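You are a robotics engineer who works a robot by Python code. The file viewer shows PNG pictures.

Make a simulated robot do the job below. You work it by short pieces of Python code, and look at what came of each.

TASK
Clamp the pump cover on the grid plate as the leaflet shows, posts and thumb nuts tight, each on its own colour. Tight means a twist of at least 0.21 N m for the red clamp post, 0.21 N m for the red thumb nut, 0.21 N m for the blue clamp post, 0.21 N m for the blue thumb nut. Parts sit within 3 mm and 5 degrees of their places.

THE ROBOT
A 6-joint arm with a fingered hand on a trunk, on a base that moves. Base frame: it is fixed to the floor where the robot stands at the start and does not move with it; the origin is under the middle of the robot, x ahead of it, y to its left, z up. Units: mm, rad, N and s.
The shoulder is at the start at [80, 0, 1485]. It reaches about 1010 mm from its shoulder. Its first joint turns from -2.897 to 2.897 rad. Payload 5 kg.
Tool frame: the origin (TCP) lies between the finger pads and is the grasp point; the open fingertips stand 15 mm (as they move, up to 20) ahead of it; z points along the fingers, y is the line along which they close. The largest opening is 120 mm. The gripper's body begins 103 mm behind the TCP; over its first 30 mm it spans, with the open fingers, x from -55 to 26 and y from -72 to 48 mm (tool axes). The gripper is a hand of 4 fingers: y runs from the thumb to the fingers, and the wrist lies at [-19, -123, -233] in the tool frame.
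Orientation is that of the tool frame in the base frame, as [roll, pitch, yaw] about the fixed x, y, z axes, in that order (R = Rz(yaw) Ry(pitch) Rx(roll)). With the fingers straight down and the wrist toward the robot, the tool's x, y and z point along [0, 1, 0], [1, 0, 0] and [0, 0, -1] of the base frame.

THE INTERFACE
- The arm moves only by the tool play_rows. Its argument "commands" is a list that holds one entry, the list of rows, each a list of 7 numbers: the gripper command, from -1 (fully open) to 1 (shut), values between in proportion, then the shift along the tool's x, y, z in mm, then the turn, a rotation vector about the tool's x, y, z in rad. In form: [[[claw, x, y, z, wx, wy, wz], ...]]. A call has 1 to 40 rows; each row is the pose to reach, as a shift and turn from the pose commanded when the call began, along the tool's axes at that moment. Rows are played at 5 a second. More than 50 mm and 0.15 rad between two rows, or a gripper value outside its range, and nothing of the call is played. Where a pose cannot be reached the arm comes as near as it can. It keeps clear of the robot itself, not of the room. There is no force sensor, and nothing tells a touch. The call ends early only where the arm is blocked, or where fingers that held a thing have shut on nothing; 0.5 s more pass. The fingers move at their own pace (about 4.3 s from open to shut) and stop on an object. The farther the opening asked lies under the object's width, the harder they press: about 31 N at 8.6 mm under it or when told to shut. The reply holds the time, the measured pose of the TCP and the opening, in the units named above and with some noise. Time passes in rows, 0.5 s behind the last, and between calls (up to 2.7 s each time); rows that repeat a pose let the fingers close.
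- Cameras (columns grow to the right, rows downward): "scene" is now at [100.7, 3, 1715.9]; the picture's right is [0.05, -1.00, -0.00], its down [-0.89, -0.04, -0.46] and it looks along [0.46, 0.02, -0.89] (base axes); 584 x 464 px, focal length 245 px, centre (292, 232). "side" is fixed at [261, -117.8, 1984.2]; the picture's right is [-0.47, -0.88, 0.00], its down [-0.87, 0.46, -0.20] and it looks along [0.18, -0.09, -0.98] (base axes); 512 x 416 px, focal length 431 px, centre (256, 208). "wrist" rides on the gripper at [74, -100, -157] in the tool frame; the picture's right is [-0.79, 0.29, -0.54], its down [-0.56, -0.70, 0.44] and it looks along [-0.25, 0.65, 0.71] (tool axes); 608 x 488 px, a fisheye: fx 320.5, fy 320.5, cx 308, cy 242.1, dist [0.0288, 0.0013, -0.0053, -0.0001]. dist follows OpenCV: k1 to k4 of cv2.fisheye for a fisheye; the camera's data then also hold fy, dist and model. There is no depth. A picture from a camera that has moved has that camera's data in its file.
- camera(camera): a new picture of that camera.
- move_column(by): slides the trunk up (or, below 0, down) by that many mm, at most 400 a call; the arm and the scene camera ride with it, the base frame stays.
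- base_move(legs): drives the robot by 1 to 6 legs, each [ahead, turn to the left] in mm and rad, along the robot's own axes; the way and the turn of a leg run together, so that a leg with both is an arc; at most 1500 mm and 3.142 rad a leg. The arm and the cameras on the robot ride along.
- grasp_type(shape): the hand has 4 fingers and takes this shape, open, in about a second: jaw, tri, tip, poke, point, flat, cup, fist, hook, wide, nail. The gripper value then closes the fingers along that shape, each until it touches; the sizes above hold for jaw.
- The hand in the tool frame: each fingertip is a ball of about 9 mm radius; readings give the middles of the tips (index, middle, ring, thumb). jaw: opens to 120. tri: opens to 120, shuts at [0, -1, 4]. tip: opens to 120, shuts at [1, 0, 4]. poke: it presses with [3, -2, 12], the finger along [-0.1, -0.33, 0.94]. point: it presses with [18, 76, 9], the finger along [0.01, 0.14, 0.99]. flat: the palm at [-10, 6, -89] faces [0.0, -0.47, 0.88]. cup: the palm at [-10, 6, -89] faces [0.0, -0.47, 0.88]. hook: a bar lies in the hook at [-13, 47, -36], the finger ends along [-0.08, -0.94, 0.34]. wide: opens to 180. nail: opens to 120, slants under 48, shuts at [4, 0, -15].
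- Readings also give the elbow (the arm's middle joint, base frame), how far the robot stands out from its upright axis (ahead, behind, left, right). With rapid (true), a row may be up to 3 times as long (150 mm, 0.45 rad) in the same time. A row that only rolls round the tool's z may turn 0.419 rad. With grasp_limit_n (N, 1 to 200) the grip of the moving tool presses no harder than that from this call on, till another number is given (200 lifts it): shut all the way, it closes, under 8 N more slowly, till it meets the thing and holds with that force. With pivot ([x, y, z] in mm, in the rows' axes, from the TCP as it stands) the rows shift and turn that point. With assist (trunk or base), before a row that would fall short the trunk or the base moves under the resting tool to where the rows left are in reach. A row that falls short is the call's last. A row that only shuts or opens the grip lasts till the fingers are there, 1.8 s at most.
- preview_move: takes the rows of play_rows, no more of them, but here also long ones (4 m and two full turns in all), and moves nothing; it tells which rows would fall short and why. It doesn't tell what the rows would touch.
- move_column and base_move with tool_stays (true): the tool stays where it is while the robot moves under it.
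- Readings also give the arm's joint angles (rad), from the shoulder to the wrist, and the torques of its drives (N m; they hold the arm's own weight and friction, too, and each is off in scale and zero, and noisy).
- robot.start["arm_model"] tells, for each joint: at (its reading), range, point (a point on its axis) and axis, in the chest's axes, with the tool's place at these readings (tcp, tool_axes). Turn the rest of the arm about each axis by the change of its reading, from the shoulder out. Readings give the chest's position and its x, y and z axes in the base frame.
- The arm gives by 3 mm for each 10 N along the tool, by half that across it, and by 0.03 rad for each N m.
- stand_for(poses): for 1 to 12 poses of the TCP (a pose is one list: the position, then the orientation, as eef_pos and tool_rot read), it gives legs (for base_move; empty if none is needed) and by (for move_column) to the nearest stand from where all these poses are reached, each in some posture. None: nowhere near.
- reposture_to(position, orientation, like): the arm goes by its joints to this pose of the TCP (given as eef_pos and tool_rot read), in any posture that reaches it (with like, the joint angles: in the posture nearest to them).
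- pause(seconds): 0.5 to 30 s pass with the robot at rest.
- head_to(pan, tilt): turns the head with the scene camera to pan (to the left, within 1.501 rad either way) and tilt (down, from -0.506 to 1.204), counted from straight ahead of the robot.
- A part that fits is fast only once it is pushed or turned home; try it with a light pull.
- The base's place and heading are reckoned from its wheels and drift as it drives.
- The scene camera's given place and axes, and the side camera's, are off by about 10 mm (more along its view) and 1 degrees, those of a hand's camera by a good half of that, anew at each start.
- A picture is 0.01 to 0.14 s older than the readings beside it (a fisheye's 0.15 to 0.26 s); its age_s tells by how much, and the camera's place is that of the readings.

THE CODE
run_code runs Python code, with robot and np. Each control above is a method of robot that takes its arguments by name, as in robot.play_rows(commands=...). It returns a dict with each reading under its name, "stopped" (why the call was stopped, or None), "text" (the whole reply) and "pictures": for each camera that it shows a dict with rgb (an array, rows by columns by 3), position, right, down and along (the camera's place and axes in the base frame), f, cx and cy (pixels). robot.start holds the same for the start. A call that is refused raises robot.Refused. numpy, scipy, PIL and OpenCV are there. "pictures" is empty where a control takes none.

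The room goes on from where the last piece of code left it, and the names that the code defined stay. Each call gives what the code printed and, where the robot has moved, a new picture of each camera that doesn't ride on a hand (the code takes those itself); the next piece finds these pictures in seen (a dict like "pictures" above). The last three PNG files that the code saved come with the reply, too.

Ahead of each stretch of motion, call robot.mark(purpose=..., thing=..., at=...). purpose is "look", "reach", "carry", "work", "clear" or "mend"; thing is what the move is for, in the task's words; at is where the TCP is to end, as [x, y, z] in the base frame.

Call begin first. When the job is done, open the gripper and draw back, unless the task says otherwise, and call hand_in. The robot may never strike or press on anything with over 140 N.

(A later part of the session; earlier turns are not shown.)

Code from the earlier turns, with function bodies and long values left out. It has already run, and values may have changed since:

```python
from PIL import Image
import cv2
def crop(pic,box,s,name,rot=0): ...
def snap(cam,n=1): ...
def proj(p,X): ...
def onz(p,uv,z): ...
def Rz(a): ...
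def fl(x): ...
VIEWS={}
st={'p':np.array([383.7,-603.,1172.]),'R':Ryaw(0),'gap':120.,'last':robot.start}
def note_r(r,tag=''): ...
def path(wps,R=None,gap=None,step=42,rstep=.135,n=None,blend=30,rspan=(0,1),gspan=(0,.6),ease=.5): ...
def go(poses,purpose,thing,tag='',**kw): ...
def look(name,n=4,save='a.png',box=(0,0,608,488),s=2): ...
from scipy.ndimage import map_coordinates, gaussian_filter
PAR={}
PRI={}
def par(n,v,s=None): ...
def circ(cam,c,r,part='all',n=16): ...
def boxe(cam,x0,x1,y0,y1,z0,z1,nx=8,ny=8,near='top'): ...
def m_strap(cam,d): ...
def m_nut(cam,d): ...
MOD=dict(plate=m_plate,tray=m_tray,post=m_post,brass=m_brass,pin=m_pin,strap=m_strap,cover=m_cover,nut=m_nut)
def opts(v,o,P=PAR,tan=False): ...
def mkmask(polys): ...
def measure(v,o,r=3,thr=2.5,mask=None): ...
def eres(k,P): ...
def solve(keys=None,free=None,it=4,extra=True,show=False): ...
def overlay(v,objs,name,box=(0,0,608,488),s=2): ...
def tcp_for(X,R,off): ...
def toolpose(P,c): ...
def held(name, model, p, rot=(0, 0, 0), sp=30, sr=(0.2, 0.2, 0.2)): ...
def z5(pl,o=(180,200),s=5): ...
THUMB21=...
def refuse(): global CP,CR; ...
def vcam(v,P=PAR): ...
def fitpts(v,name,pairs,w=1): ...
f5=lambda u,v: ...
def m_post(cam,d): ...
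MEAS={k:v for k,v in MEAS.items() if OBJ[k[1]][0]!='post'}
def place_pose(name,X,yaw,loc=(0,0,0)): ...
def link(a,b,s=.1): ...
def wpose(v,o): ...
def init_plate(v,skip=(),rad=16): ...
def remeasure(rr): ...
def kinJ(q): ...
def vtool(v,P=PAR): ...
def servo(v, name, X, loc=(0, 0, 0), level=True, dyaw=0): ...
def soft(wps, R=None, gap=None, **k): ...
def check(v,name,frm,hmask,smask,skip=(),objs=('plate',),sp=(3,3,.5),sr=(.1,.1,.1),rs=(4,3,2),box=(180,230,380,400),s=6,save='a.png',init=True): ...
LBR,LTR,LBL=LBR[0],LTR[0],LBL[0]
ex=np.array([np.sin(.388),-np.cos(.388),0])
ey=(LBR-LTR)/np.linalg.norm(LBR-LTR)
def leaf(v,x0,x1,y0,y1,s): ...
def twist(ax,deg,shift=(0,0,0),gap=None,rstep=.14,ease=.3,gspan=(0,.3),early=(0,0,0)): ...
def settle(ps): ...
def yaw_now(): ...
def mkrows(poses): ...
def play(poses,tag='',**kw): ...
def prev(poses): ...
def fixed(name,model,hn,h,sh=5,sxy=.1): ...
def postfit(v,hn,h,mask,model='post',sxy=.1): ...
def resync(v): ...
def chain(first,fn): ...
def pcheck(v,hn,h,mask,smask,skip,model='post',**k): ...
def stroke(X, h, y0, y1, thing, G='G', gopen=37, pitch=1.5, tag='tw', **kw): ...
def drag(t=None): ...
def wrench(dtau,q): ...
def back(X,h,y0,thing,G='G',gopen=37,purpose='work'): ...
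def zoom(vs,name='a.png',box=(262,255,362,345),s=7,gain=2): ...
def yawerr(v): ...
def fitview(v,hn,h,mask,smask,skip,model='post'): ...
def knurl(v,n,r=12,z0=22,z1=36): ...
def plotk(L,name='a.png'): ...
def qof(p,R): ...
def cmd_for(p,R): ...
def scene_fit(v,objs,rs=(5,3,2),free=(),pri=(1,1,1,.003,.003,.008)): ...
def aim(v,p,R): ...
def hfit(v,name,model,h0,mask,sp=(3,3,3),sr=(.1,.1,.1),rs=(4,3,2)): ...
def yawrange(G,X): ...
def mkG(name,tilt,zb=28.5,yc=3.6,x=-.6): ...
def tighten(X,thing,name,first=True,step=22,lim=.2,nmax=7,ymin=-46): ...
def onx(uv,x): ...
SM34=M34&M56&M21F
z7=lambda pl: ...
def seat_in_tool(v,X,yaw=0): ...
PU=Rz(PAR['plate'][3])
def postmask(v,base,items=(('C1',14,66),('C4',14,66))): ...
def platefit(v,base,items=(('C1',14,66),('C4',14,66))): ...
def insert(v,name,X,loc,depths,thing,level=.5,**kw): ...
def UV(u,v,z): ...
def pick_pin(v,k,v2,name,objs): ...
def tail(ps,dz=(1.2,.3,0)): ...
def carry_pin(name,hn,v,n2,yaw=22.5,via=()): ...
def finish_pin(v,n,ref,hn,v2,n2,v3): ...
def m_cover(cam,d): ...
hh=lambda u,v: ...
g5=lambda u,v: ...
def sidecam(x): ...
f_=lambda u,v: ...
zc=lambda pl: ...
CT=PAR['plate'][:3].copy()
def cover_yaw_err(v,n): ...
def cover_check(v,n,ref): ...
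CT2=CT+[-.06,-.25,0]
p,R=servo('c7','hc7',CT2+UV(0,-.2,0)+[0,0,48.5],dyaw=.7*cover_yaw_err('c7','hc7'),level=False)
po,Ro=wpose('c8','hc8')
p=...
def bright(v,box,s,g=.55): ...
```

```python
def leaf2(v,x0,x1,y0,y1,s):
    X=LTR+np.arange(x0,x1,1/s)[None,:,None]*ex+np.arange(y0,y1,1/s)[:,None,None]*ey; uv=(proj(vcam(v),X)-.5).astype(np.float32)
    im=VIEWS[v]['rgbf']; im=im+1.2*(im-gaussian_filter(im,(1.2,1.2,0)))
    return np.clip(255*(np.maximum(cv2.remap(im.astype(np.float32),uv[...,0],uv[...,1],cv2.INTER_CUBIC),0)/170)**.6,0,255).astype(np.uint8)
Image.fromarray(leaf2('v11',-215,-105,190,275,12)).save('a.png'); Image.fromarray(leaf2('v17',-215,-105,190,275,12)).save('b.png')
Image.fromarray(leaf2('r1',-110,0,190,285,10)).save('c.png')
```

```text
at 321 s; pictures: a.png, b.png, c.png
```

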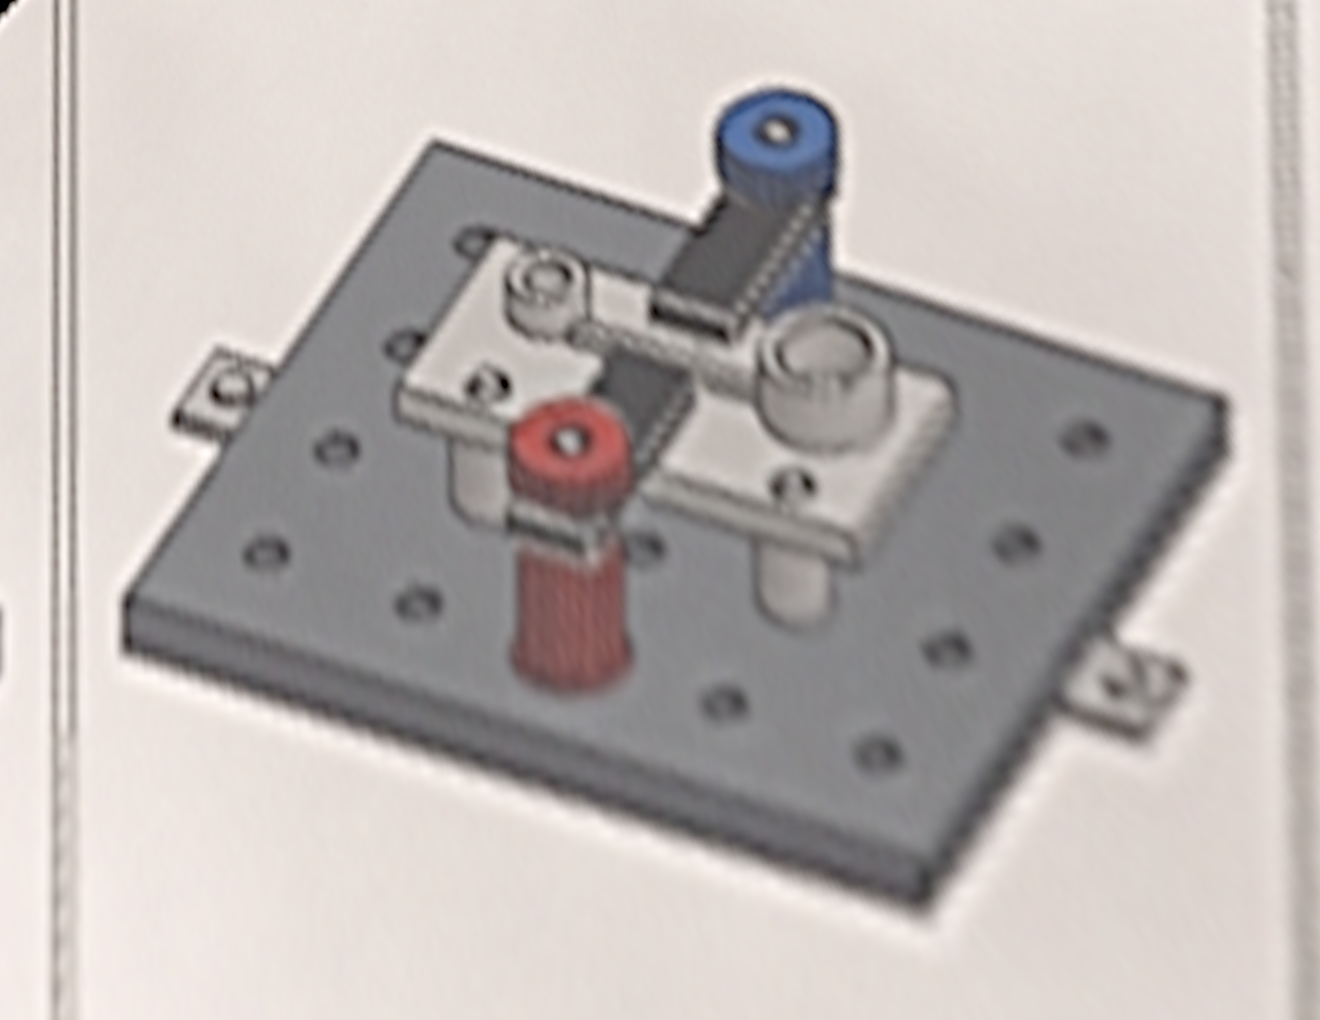

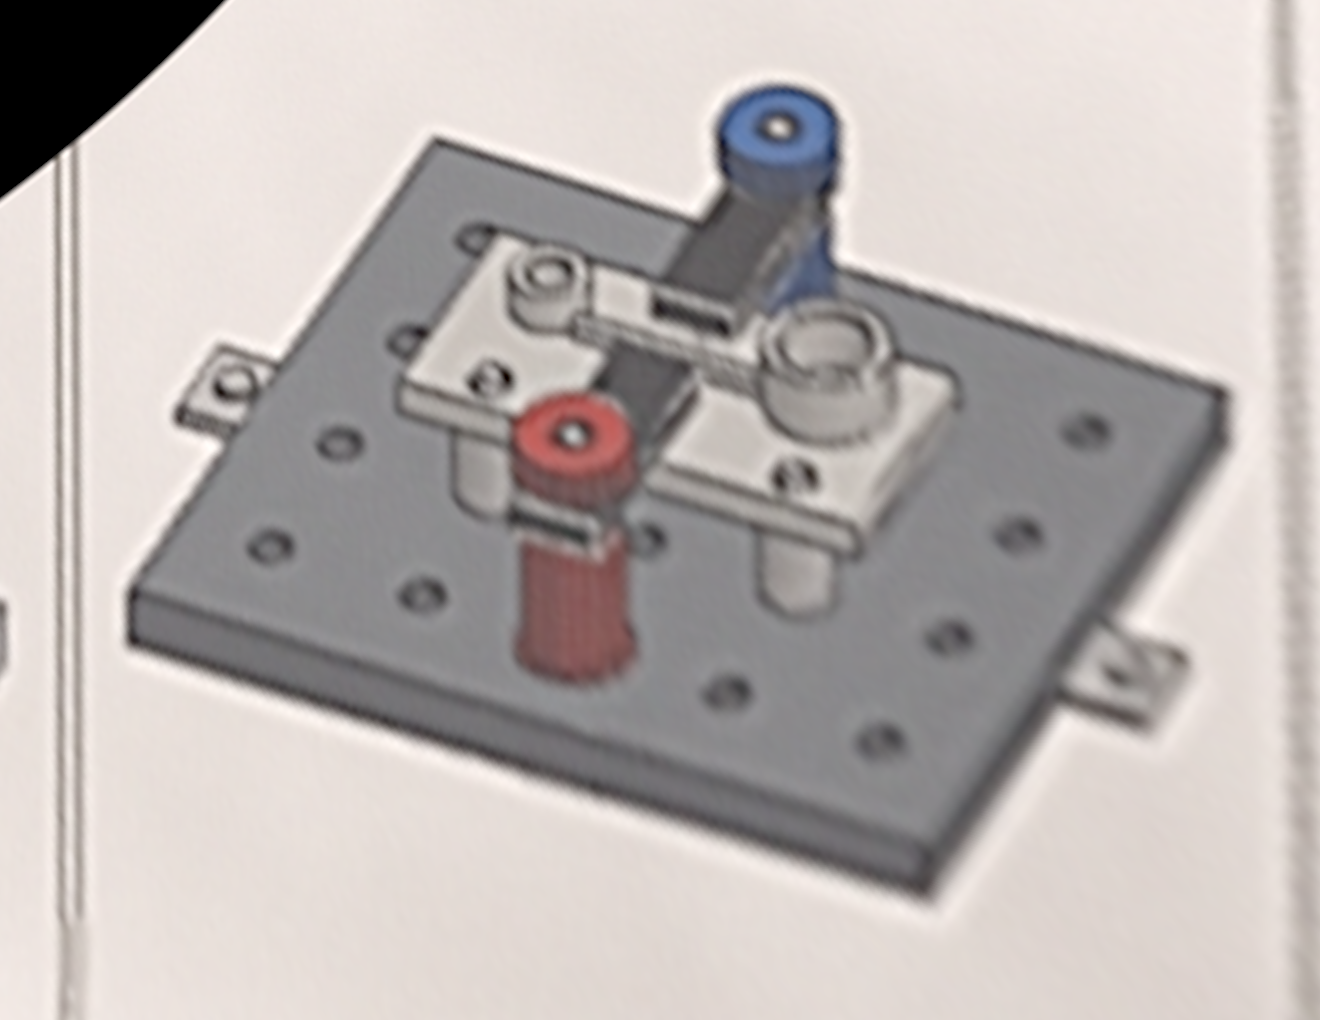

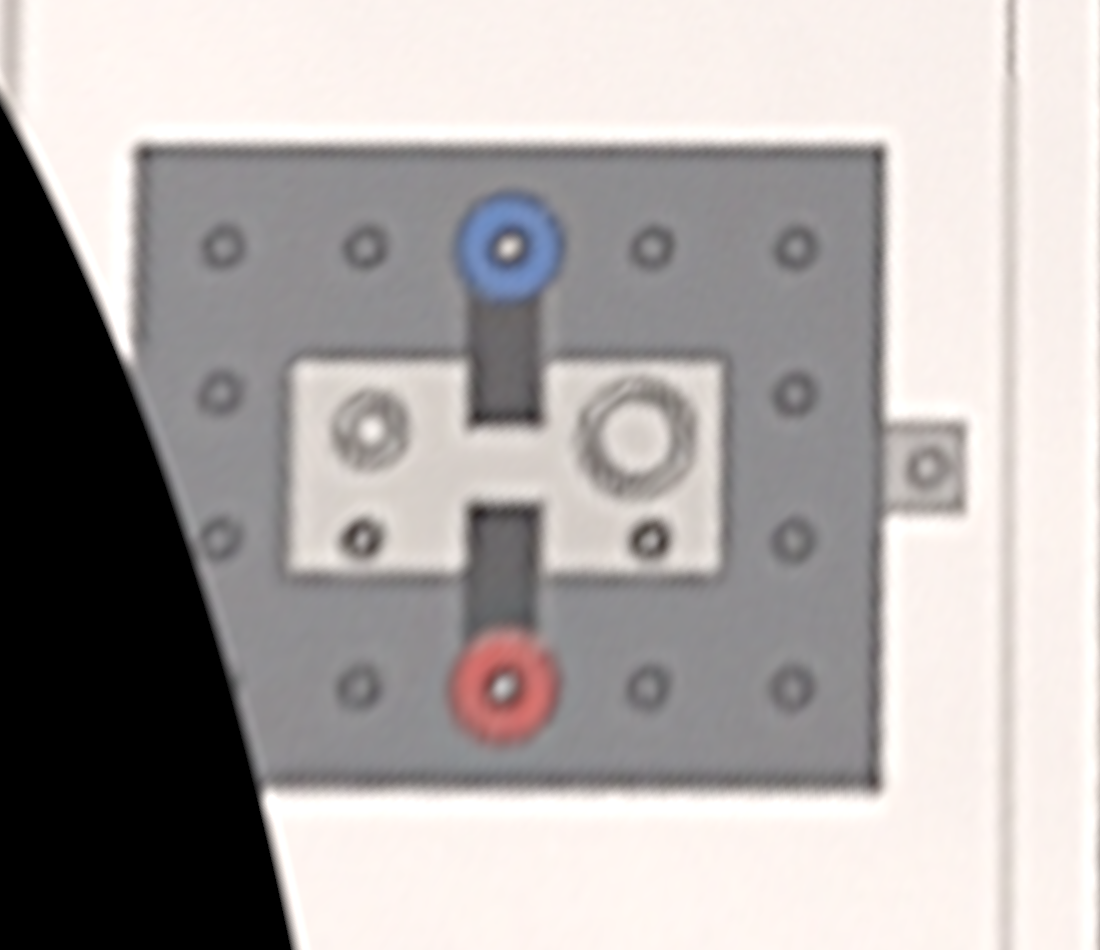

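```python
MOD['strap']=lambda cam,d:boxe(cam,-d[0],d[1],-d[2],d[2],0,d[3],10,5,'bottom')+[circ(cam,(0,0,d[3]),d[4],'near',20),circ(cam,(0,0,d[3]),d[4],'far',16)]
d0=PAR['D_strap']; par('D_strap',[*d0,5.3],[3,3,1,1,1])
ks=[k for k in MEAS if k[1] in('s1','s2')]
for rr in (3,2,2):
    for k in ks: measure(*k,rr,thr=2)
    solve(ks,['s1','s2','D_strap'],show=True,extra=False)
overlay('b1',['s1'],'b.png',(85,300,185,420),8)
DS=PAR['D_strap']; xg=(DS[1]-DS[0])/2
def strap_pose(k): return np.r_[PAR[k][:2],PAR['tz']],Rz(PAR[k][2])
mkG('GS',.05,zb=10.6,yc=-.4,x=0)
po,Ro=strap_pose('s1'); ys=np.degrees(PAR['s1'][2])+90
p,R=cmd_for(*place_pose('GS',po+Ro@[xg,0,26],ys))
ps=chain([(st['p'],st['R'],40)],lambda:tail(path([st['p']+[0,0,30],UV(435,-395,950),p+[0,0,20],p+[0,0,3]],R,38,blend=25,rspan=(.22,1),gspan=(.3,.9),ease=.8,step=36),(.7,0))); print(len(ps))
go(ps,'reach','strap','hov')
look('s1a',save=None)['mask']=SM34; resync('s1a')
scene_fit('s1a',['s1','tray']); overlay('s1a',['s1','tray','plate','wC1','wC4'],'a.png',(0,100,440,488),3)
```

```text
med res px 0.16342323092693495
  D_strap [10.666 50.835 10.804  9.566  4.662] +- [0.046 0.044 0.017 0.049 0.021]
  s1 [ 628.126 -184.365    0.387] +- [0.033 0.025 0.001]
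  s2 [ 684.457 -323.481    0.385] +- [0.039 0.035 0.001]
med res px 0.18442855289835747
  D_strap [10.82  50.66  10.796  9.599  4.556] +- [0.045 0.043 0.017 0.048 0.021]
  s1 [ 628.273 -184.305    0.387] +- [0.032 0.024 0.001]
  s2 [ 684.611 -323.428    0.386] +- [0.039 0.035 0.001]
med res px 0.18315799452872011
  D_strap [11.177 50.322 10.806  9.552  4.362] +- [0.048 0.045 0.017 0.048 0.022]
  s1 [ 628.603 -184.167    0.387] +- [0.035 0.025 0.001]
  s2 [ 684.942 -323.294    0.385] +- [0.042 0.035 0.001]
15
hov t 326.5 pos [ 647.6 -174.7  918.7] err [-0.251  1.353 -1.543] rerr [ 2.  2. -1.] gap 39.4 stop None
    tips [[11.4, 28.4, 4.7], [-12.0, 27.9, 5.5], [-32.9, -9.2, -65.8], [0.8, -29.4, 3.1]] tq [-0.01, 20.13, 1.82, 7.59, 1.36, -0.36, -0.41]
s1a cam in read [  73.808 -100.065 -156.856] [-0.608  0.839  2.455] in cmd [  73.536  -99.021 -155.099] [-0.608  0.842  2.456]
s1a d [0.58  0.107 1.054 0.001 0.    0.001] true-cmd [-0.581 -0.402 -1.053] [-0.001  0.003 -0.002] res {'s1': 0.16, 'tray': 0.15}
at 326 s; pictures: scene, side, b.png, a.png
```

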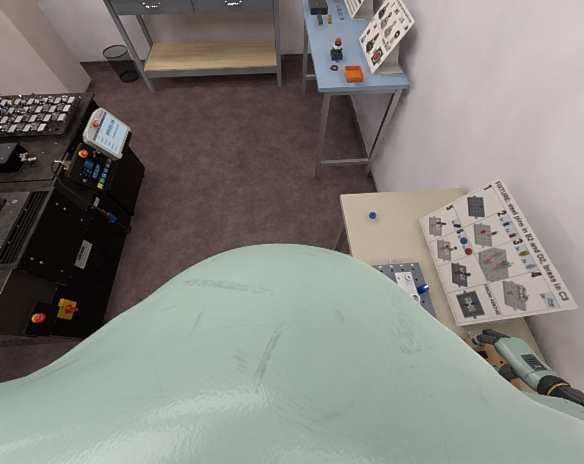

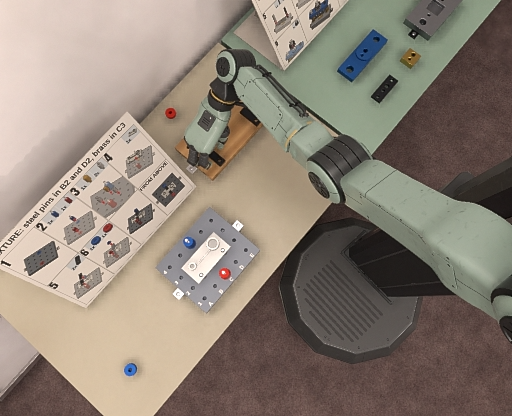

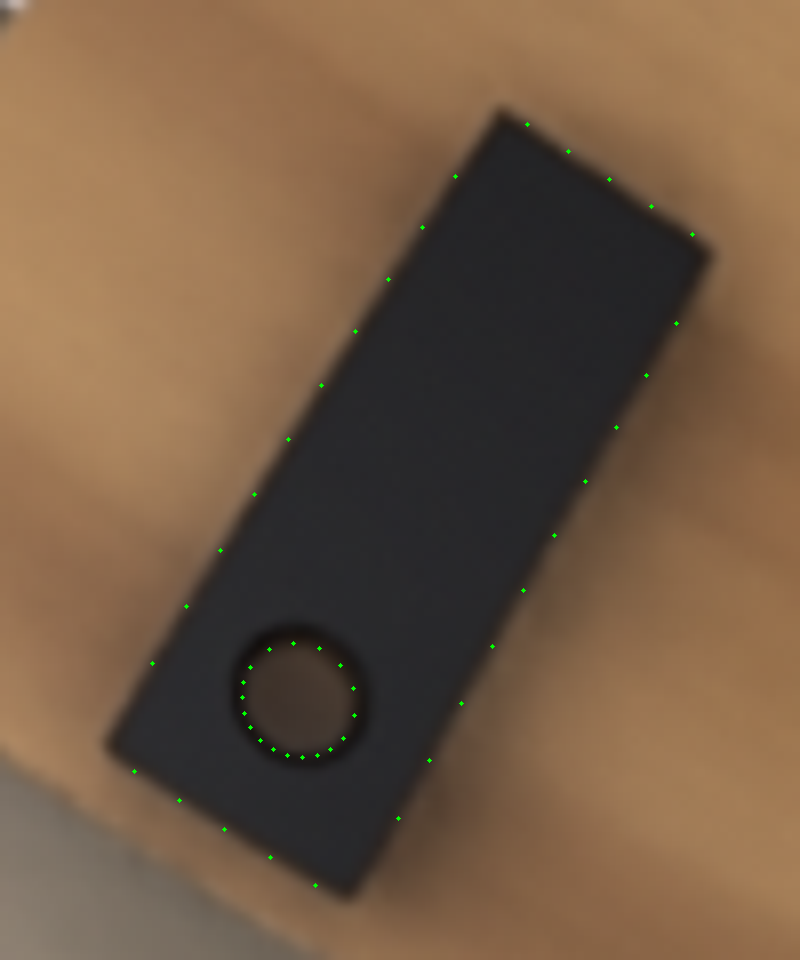

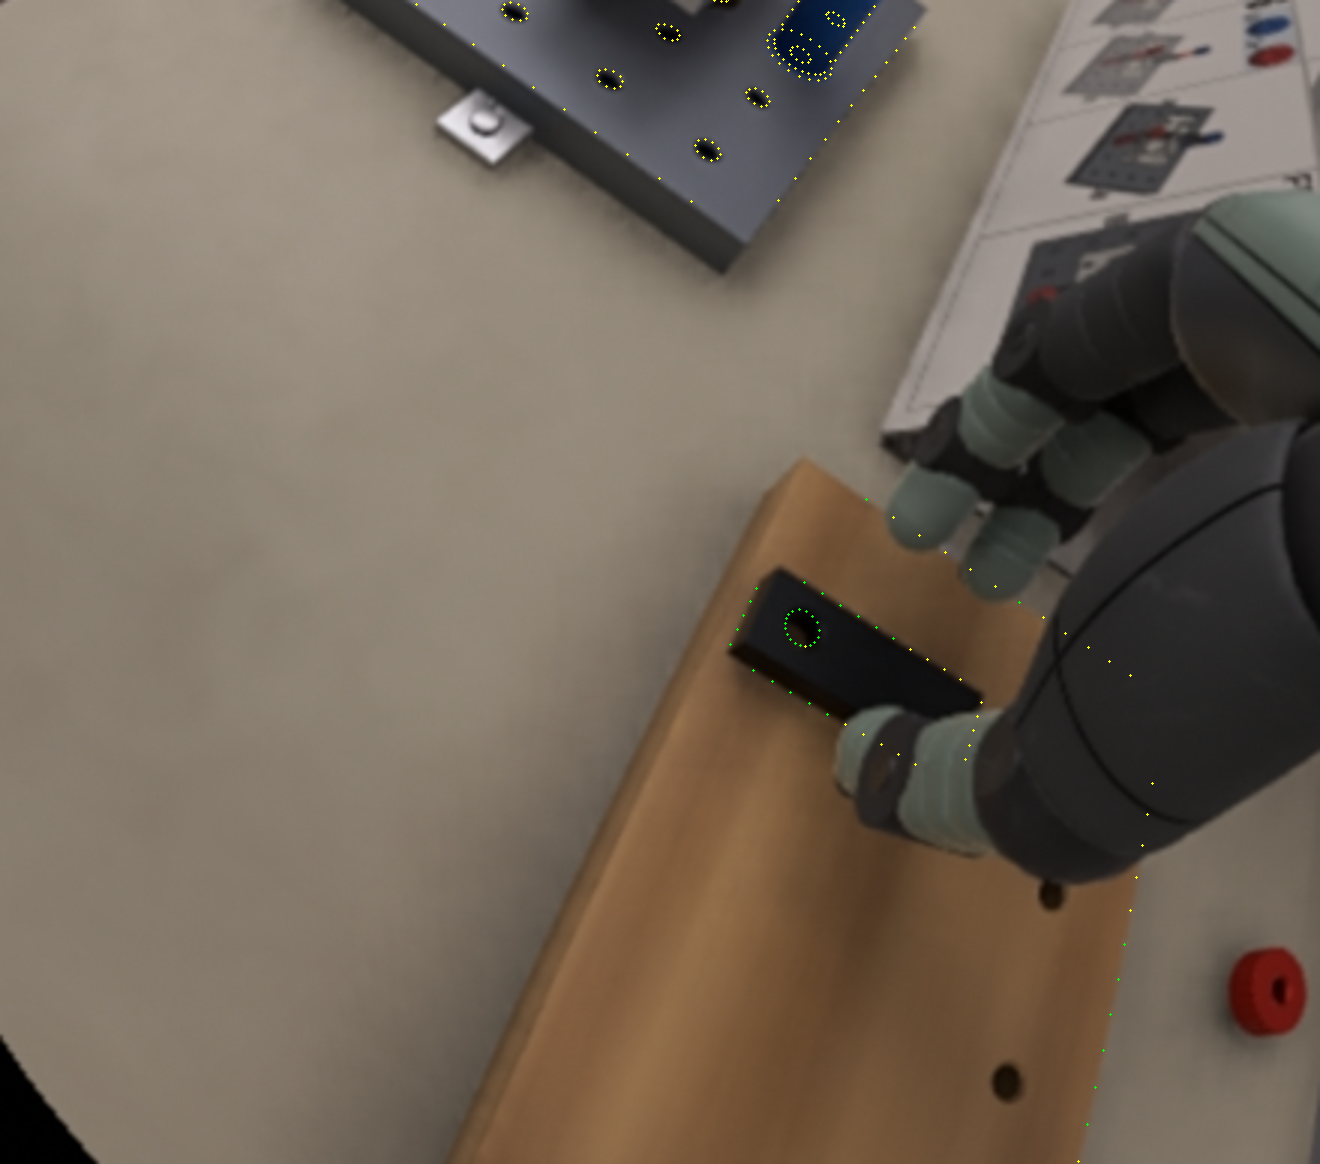

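```python
sh=PAR['D_strap'][0]-10.8
for k in ('s1','s2'): PAR[k][:2]-=sh*Rz(PAR[k][2])[:2,0]
PAR['D_strap'][0]-=sh; PAR['D_strap'][1]+=sh; DS=PAR['D_strap']; xg=20.
MOD['strap_o']=lambda cam,d:boxe(cam,-d[0],d[1],-d[2],d[2],0,d[3],22,9,'bottom')
PAR['d_s1a'][2]-=.8
po,Ro=strap_pose('s1'); p,R=aim('s1a',*place_pose('GS',po+Ro@[xg,0,0],ys)); print(p-st['p']); PAR['d_s1a'][2]+=.8
go(path([p],R,31,step=11,gspan=(0,1),ease=.8)+[(p,R,0)],'reach','strap','grip',grasp_limit_n=18)
look('s1b',8,box=(220,230,380,380),s=7);
```

```text
[ -0.454  -1.142 -24.104]
grip t 328.1 pos [ 649.2 -177.2  898.9] err [ 1.878 -1.063  4.909] rerr [ 1. -4.  1.] gap 24.5 stop None
    tips [[11.6, 17.9, 4.4], [-12.2, 17.8, 2.6], [-33.1, -6.8, -73.7], [1.2, -16.7, 2.8]] tq [-0.86, 16.58, 2.12, 6.79, 1.03, -0.07, -0.19]
s1b cam in read [  73.736 -100.276 -157.605] [-0.607  0.841  2.453] in cmd [  72.976 -101.666 -162.365] [-0.611  0.838  2.45 ]
at 328 s; pictures: scene, side, a.png
```

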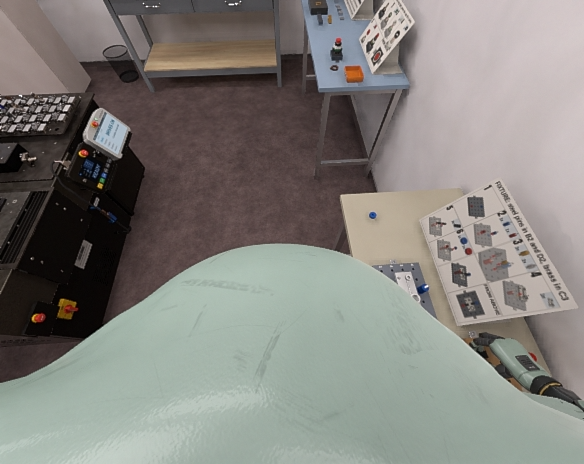

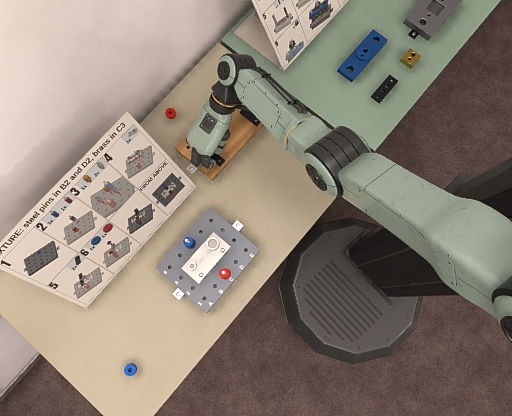

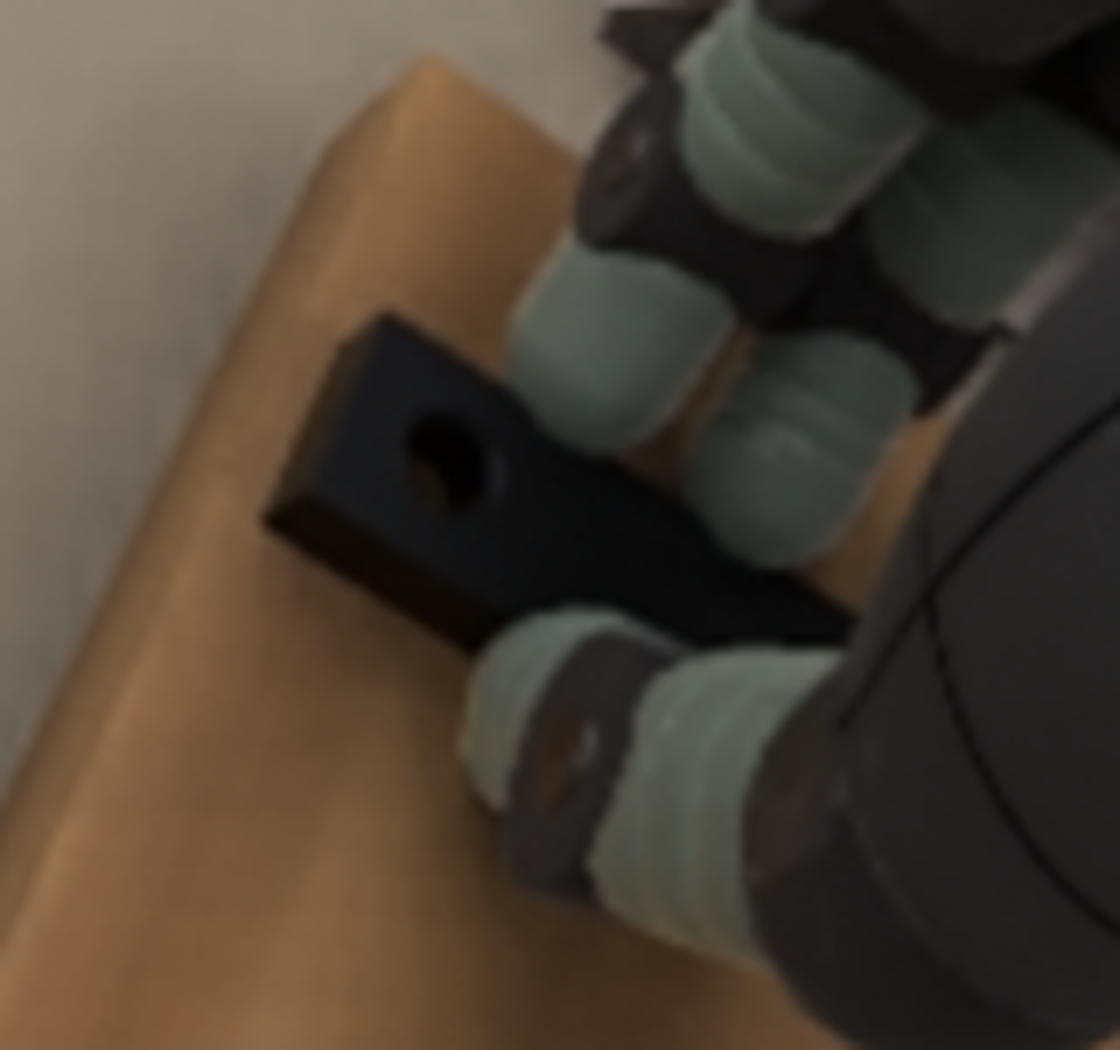

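```python
THS=THUMB21[:7]+z7([(1110,240),(950,410),(860,600),(835,645),(700,645),(600,600),(520,610),(455,720),(500,830),(600,910),(760,970),(850,1040),(1050,1050)])+THUMB21[-4:]
FIS=[(815,325),(700,385)]+z7([(735,0),(660,70),(575,200),(500,340),(520,420),(600,462),(680,470),(710,550),(790,575),(850,520),(950,410),(1110,240)])
MS=mkmask([THS,FIS]); SS=mkmask([THS,FIS,z7([(380,290),(900,600),(600,740),(240,520)])])
VIEWS['s1b']['mask']=SS; T3=['tray','rpost_h','brass_h','bpost_h','rnut','plate','wC4']; scene_fit('s1b',T3,rs=(3,2))
R_=vtool('s1b')[1]; h0=seat_in_tool('s1b',strap_pose('s1')[0],PAR['s1'][2]-np.arctan2(R_[1,1],R_[0,1])); print(h0)
hfit('s1b','hk1','strap_o',h0,MS,sp=(2,2,.5),sr=(.02,.02,.05)); overlay('s1b',['hk1','tray'],'b.png',(240,260,360,350),8)
p=st['p'].copy(); go([(p+[0,0,d],st['R'],0) for d in (6,13,20,24,24.5)],'carry','strap','lift')
look('s1c',8,save=None)['mask']=SS; scene_fit('s1c',T3,rs=(3,2))
hfit('s1c','hk2','strap_o',PAR['hk1'],MS,sp=(.5,.5,2),sr=(.05,.05,.05)); overlay('s1c',['hk2','tray'],'a.png',(240,260,360,350),8)
```

```text
s1b d [ 0.466  1.181  0.531 -0.001  0.001  0.001] true-cmd [ 1.126 -0.779  3.15 ] [-0.002  0.    -0.   ] res {'tray': 0.06, 'rpost_h': 0.59, 'brass_h': 0.23, 'rnut': 0.16, 'plate': 0.52, 'wC4': 0.12}
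[21.442  0.015 15.704 -0.003  0.048 -1.571]
hk1 [20.626  1.172 15.68   0.001  0.052 -1.566] world [ 628.575 -182.932  881.599] [0.003 0.005 1.   ] res 0.03851749604986965
lift t 329.4 pos [ 647.2 -176.8  918.7] err [-0.122 -0.663  0.209] rerr [1. 1. 3.] gap 15.2 stop None
    tips [[10.0, 11.0, 2.8], [-11.1, 16.0, 4.2], [-32.8, -4.4, -77.4], [0.7, -8.7, 1.0]] tq [-0.99, 20.74, 3.15, 8.57, 1.75, -0.51, -0.34]
s1c cam in read [  73.622 -100.038 -157.941] [-0.611  0.837  2.453] in cmd [  73.574 -100.979 -158.125] [-0.608  0.839  2.451]
s1c d [1.37  0.782 0.353 0.002 0.001 0.002] true-cmd [ 0.559 -0.625 -1.548] [0.001 0.004 0.001] res {'tray': 0.13, 'rpost_h': 0.07, 'brass_h': 0.19, 'rnut': 0.14, 'plate': 0.46, 'wC4': 0.1}
hk2 [21.976  1.689 17.201 -0.035  0.076 -1.561] world [ 626.476 -182.728  899.976] [-0.037  0.011  0.999] res 0.4919979948285107
at 329 s; pictures: scene, side, b.png, a.png
```

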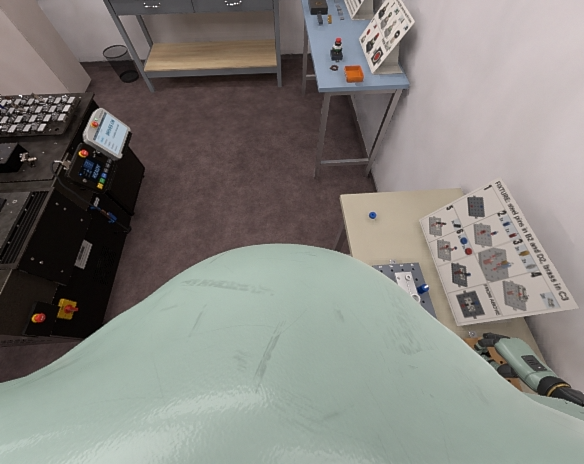

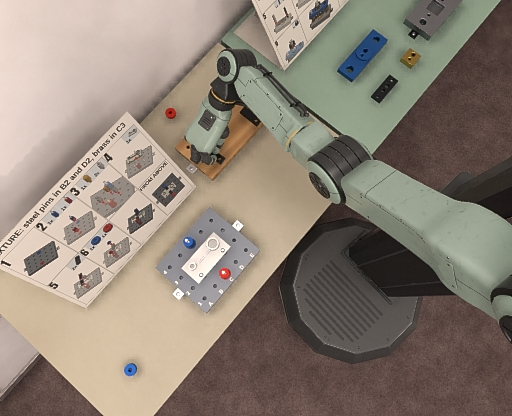

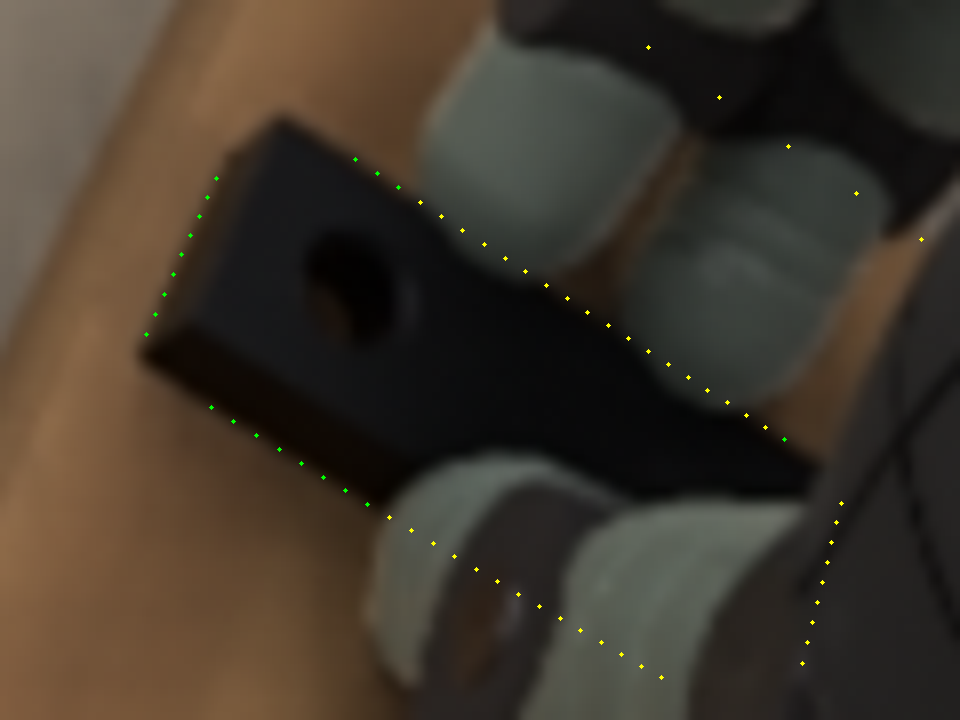

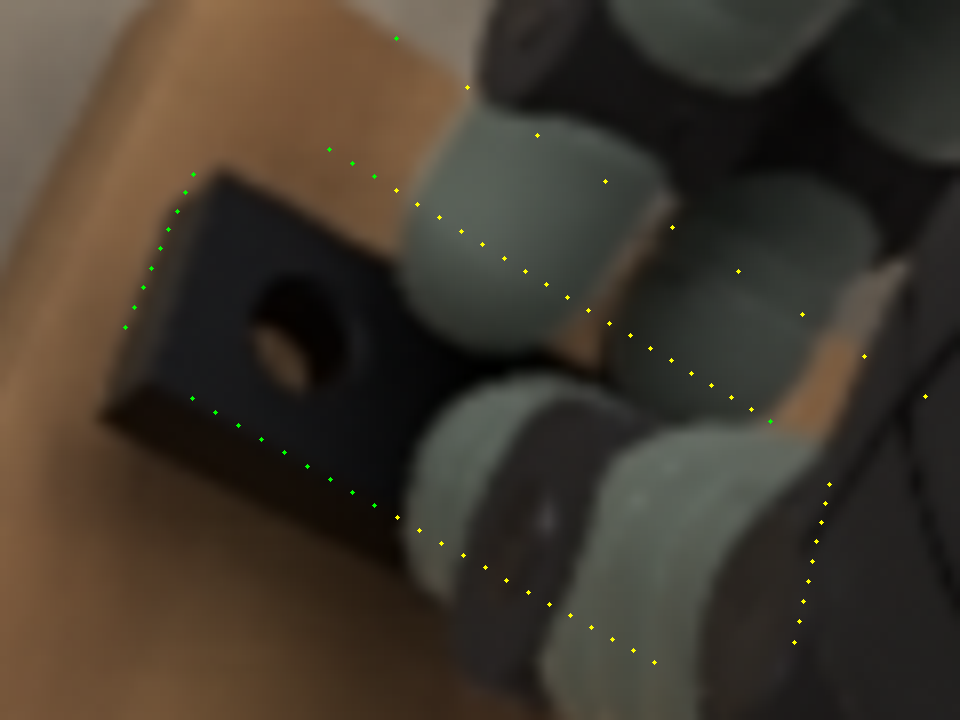

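```python
print(st['p'],yaw_now(),st['gap'])
import inspect
```

```text
[ 647.322 -176.137  918.491] 112.15516868073294 0
at 329 s; pictures: none, as the robot has not moved
```

```python
look('s1d',save='a.png')
s=snap('side',4); crop(s,(0,0,512,416),2,'b.png')
c=snap('scene',4); crop(c,(0,0,584,464),2,'c.png')
print(st['last']['text'])
```

```text
s1d cam in read [  73.622 -100.038 -157.941] [-0.611  0.837  2.453] in cmd [  73.574 -100.979 -158.125] [-0.608  0.839  2.451]
t: 329.4
eef_pos: [647.2, -176.8, 918.7]
tool_rot: [3.091, -0.003, -2.752]
finger_gap: 15.2
shape: tri
fingertips: [[10.0, 11.0, 2.8], [-11.1, 16.0, 4.2], [-32.8, -4.4, -77.4], [0.7, -8.7, 1.0]]
joint angles: [1.679, 0.709, 0.0, 0.681, 0.674, -1.576, -1.862]
joint torques: [-0.99, 20.74, 3.15, 8.57, 1.75, -0.51, -0.34]
elbow: [394.0, -345.7, 1244.9]
joints allow a turn about the tool's z of: [3.665, -0.175]
trunk travel left (down, up): [-809.0, 31.0]
robot x, y, heading: [123.1, -469.8, 1.832]
stands out: [296.0, 296.0, 338.0, 667.0]
chest position: [125.4, -467.8, 1528.4]
chest axes: [[-0.2627, 0.9649, 0.0], [-0.9649, -0.2627, 0.0003], [0.0003, 0.0001, 1.0]]
head pan, tilt: [0.047, 1.091]
at 329 s; pictures: a.png, b.png, c.png
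```

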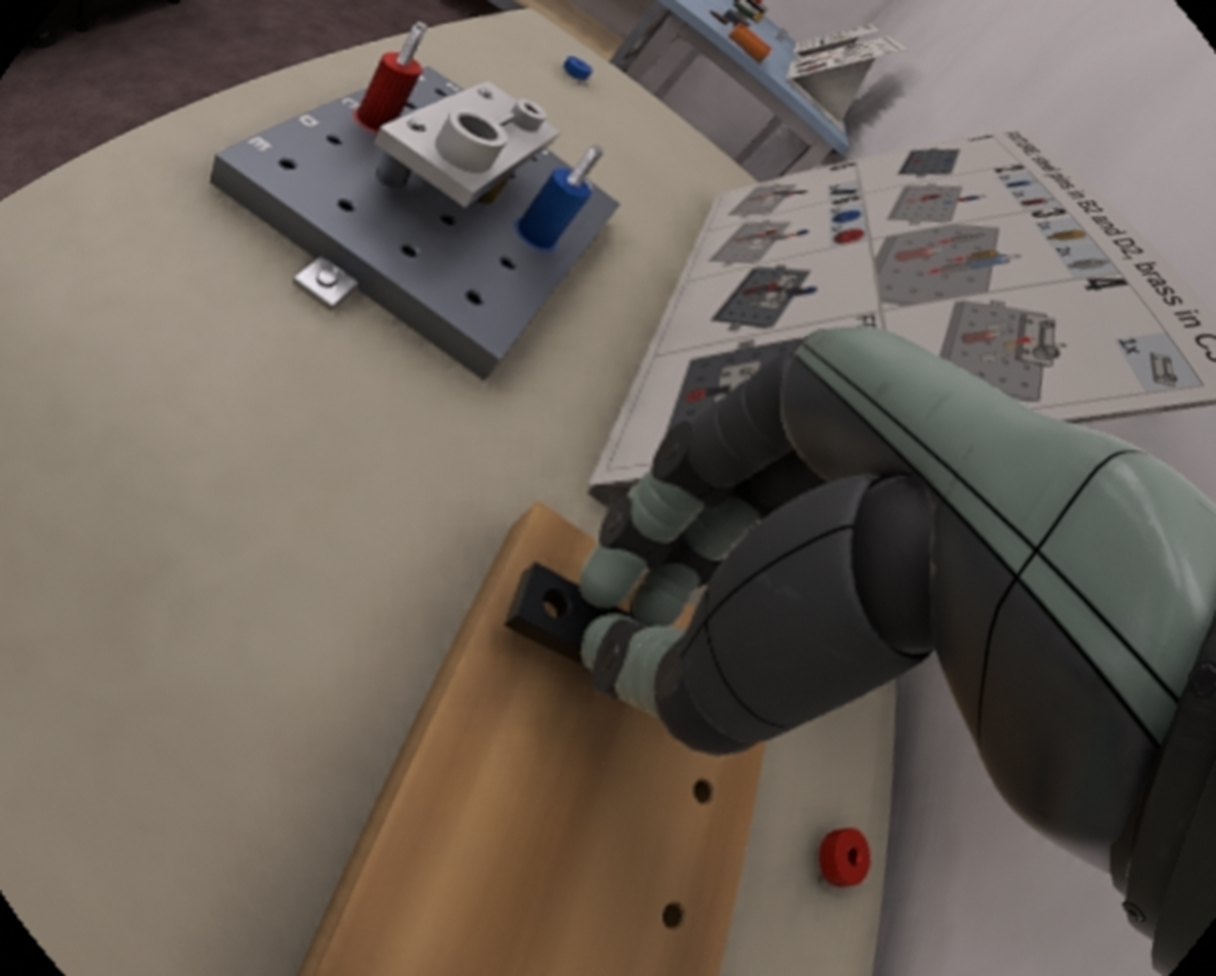

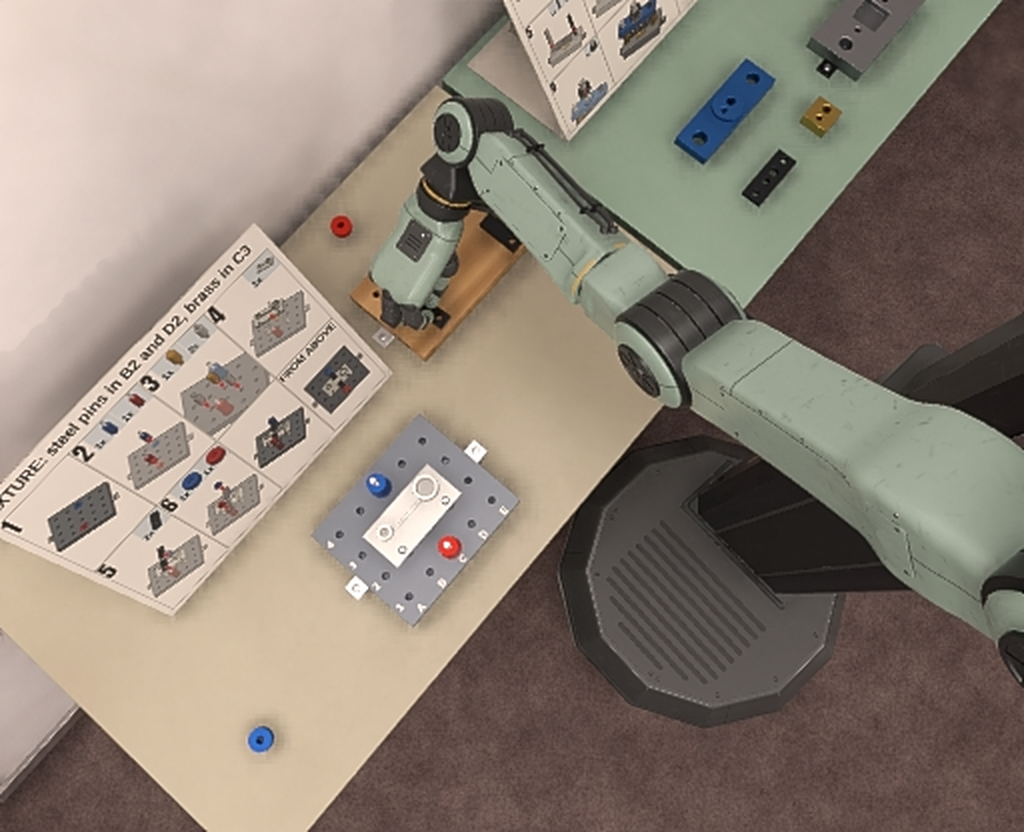

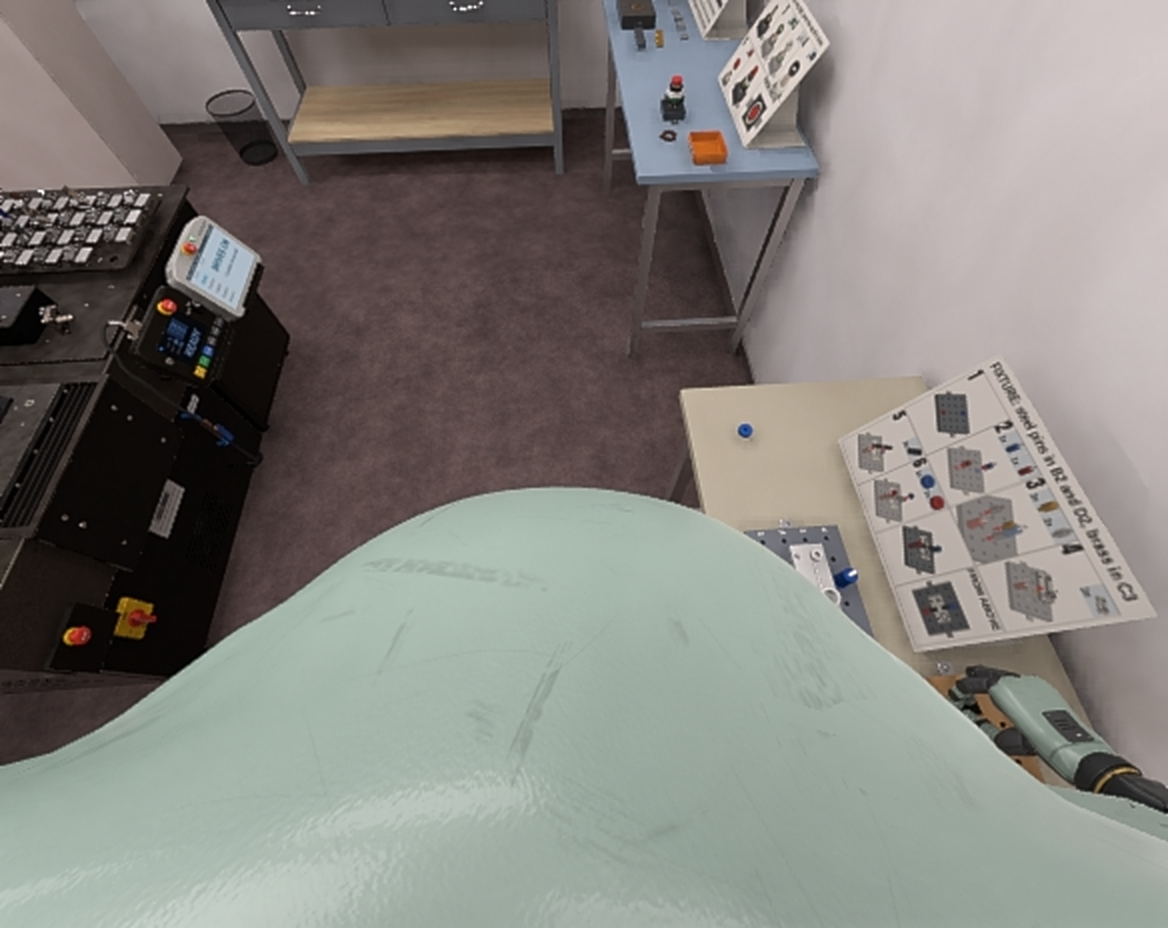

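```python
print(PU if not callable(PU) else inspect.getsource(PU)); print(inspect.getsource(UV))
robot.mark(purpose='mend',thing='black strap for the red post',at=fl(np.round(st['p'],1)))
r=robot.grasp_type(shape='nail'); st['gap']=120; note_r(r,'nail'); print(r['text'])
look('s1e')
```

```text
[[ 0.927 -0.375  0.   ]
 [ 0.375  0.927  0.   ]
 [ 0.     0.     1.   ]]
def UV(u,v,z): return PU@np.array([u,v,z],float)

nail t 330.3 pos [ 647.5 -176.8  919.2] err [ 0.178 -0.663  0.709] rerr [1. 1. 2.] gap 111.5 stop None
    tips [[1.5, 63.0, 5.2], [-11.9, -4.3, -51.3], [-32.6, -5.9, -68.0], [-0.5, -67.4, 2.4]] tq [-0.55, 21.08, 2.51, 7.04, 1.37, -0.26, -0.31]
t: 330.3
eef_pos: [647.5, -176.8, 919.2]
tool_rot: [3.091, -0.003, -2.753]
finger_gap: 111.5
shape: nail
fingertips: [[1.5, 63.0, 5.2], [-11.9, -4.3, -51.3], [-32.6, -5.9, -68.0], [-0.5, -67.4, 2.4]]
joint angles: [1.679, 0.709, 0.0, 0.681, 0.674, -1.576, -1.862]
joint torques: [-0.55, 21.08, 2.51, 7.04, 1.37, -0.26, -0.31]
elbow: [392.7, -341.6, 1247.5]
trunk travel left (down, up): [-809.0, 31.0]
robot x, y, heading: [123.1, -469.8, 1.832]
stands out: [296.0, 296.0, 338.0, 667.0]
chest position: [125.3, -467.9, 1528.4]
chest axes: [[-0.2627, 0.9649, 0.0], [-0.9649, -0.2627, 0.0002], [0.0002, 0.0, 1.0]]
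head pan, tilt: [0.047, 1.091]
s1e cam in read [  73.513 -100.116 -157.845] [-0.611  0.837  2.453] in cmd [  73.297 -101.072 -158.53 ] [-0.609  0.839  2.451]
at 330 s; pictures: scene, side, a.png
```

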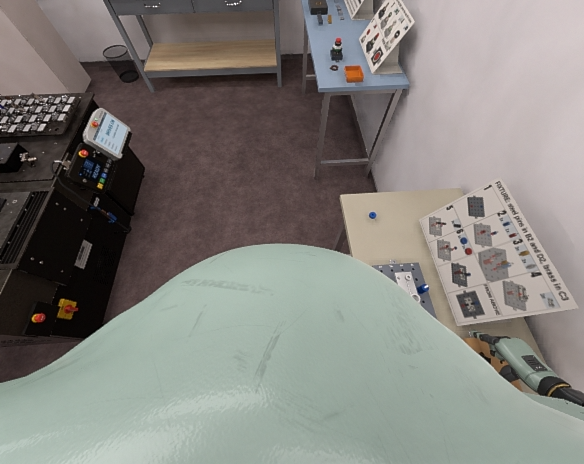

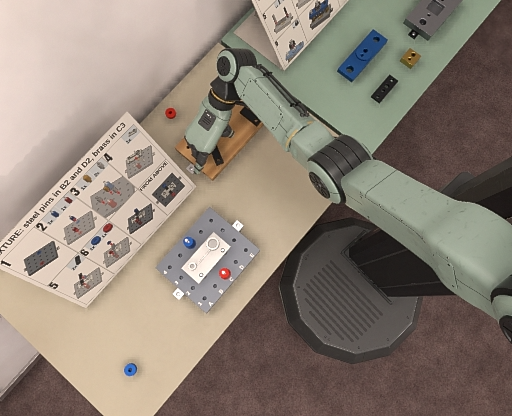

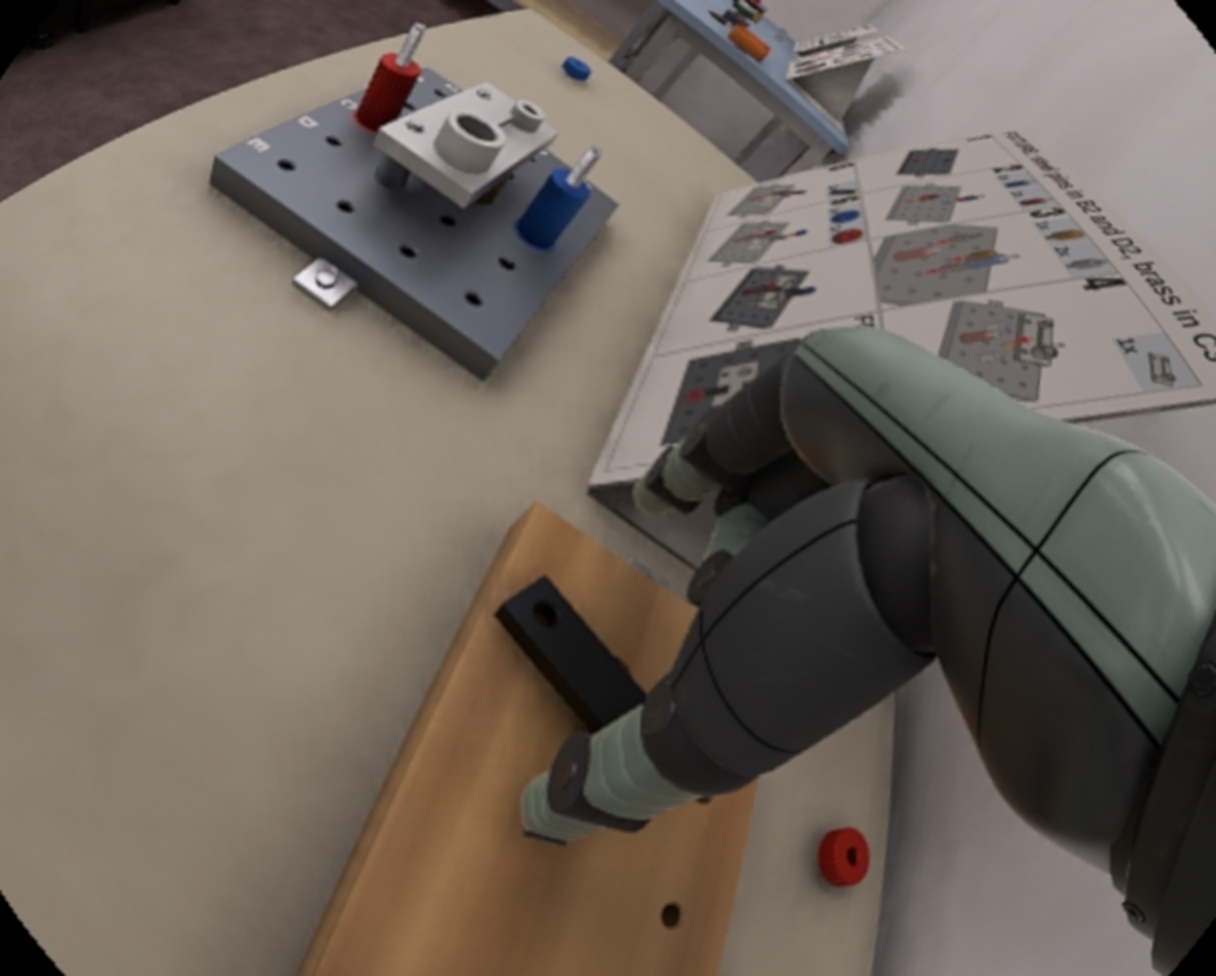

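```python
v='s1e'
NO=mkmask([[(620,480),(690,410),(780,350),(820,315),(1216,400),(1216,976),(1120,976),(1090,880),(930,730),(920,690),(760,800),(640,845),(540,860),(510,790),(560,720),(640,690),(690,610),(680,530),(630,525)]])
VIEWS[v]['mask']=NO
scene_fit(v,['tray','rnut','plate','wC4','wC1'])
c=vcam(v)
print(PAR['D_strap'])
h=onz(c,(545/2,613/2),881.5+9.6); a=onz(c,(546/2,576/2),891.1); b=onz(c,(645/2,694/2),891.1)
print(h,a,b,np.arctan2(*(b-a)[[1,0]]))
PAR['s1']=np.array([h[0],h[1],np.arctan2(*(b-a)[[1,0]])]); PRI['s1'][0][:]=PAR['s1']
for rr in (4,3,2): measure(v,'s1',rr); solve([(v,'s1')],['s1'],extra=False)
print(PAR['s1'],np.median(np.abs(eres((v,'s1'),PAR)))*.4)
overlay(v,['s1','tray','pin1_h'],'a.png',(220,240,380,400),6)
```

```text
s1e d [1.207 0.664 0.426 0.002 0.002 0.002] true-cmd [ 0.733 -0.724 -1.002] [0.002 0.005 0.001] res {'tray': 0.13, 'rnut': 0.14, 'plate': 0.41, 'wC4': 0.22, 'wC1': 0.17}
[10.8   50.698 10.806  9.552  4.362]
[ 630.344 -180.627  891.1  ] [ 620.703 -170.188  891.1  ] [ 676.705 -169.673  891.1  ] 0.009206030753667722
[ 630.383 -180.758    0.011] 0.23437484939943173
at 330 s; pictures: a.png
```

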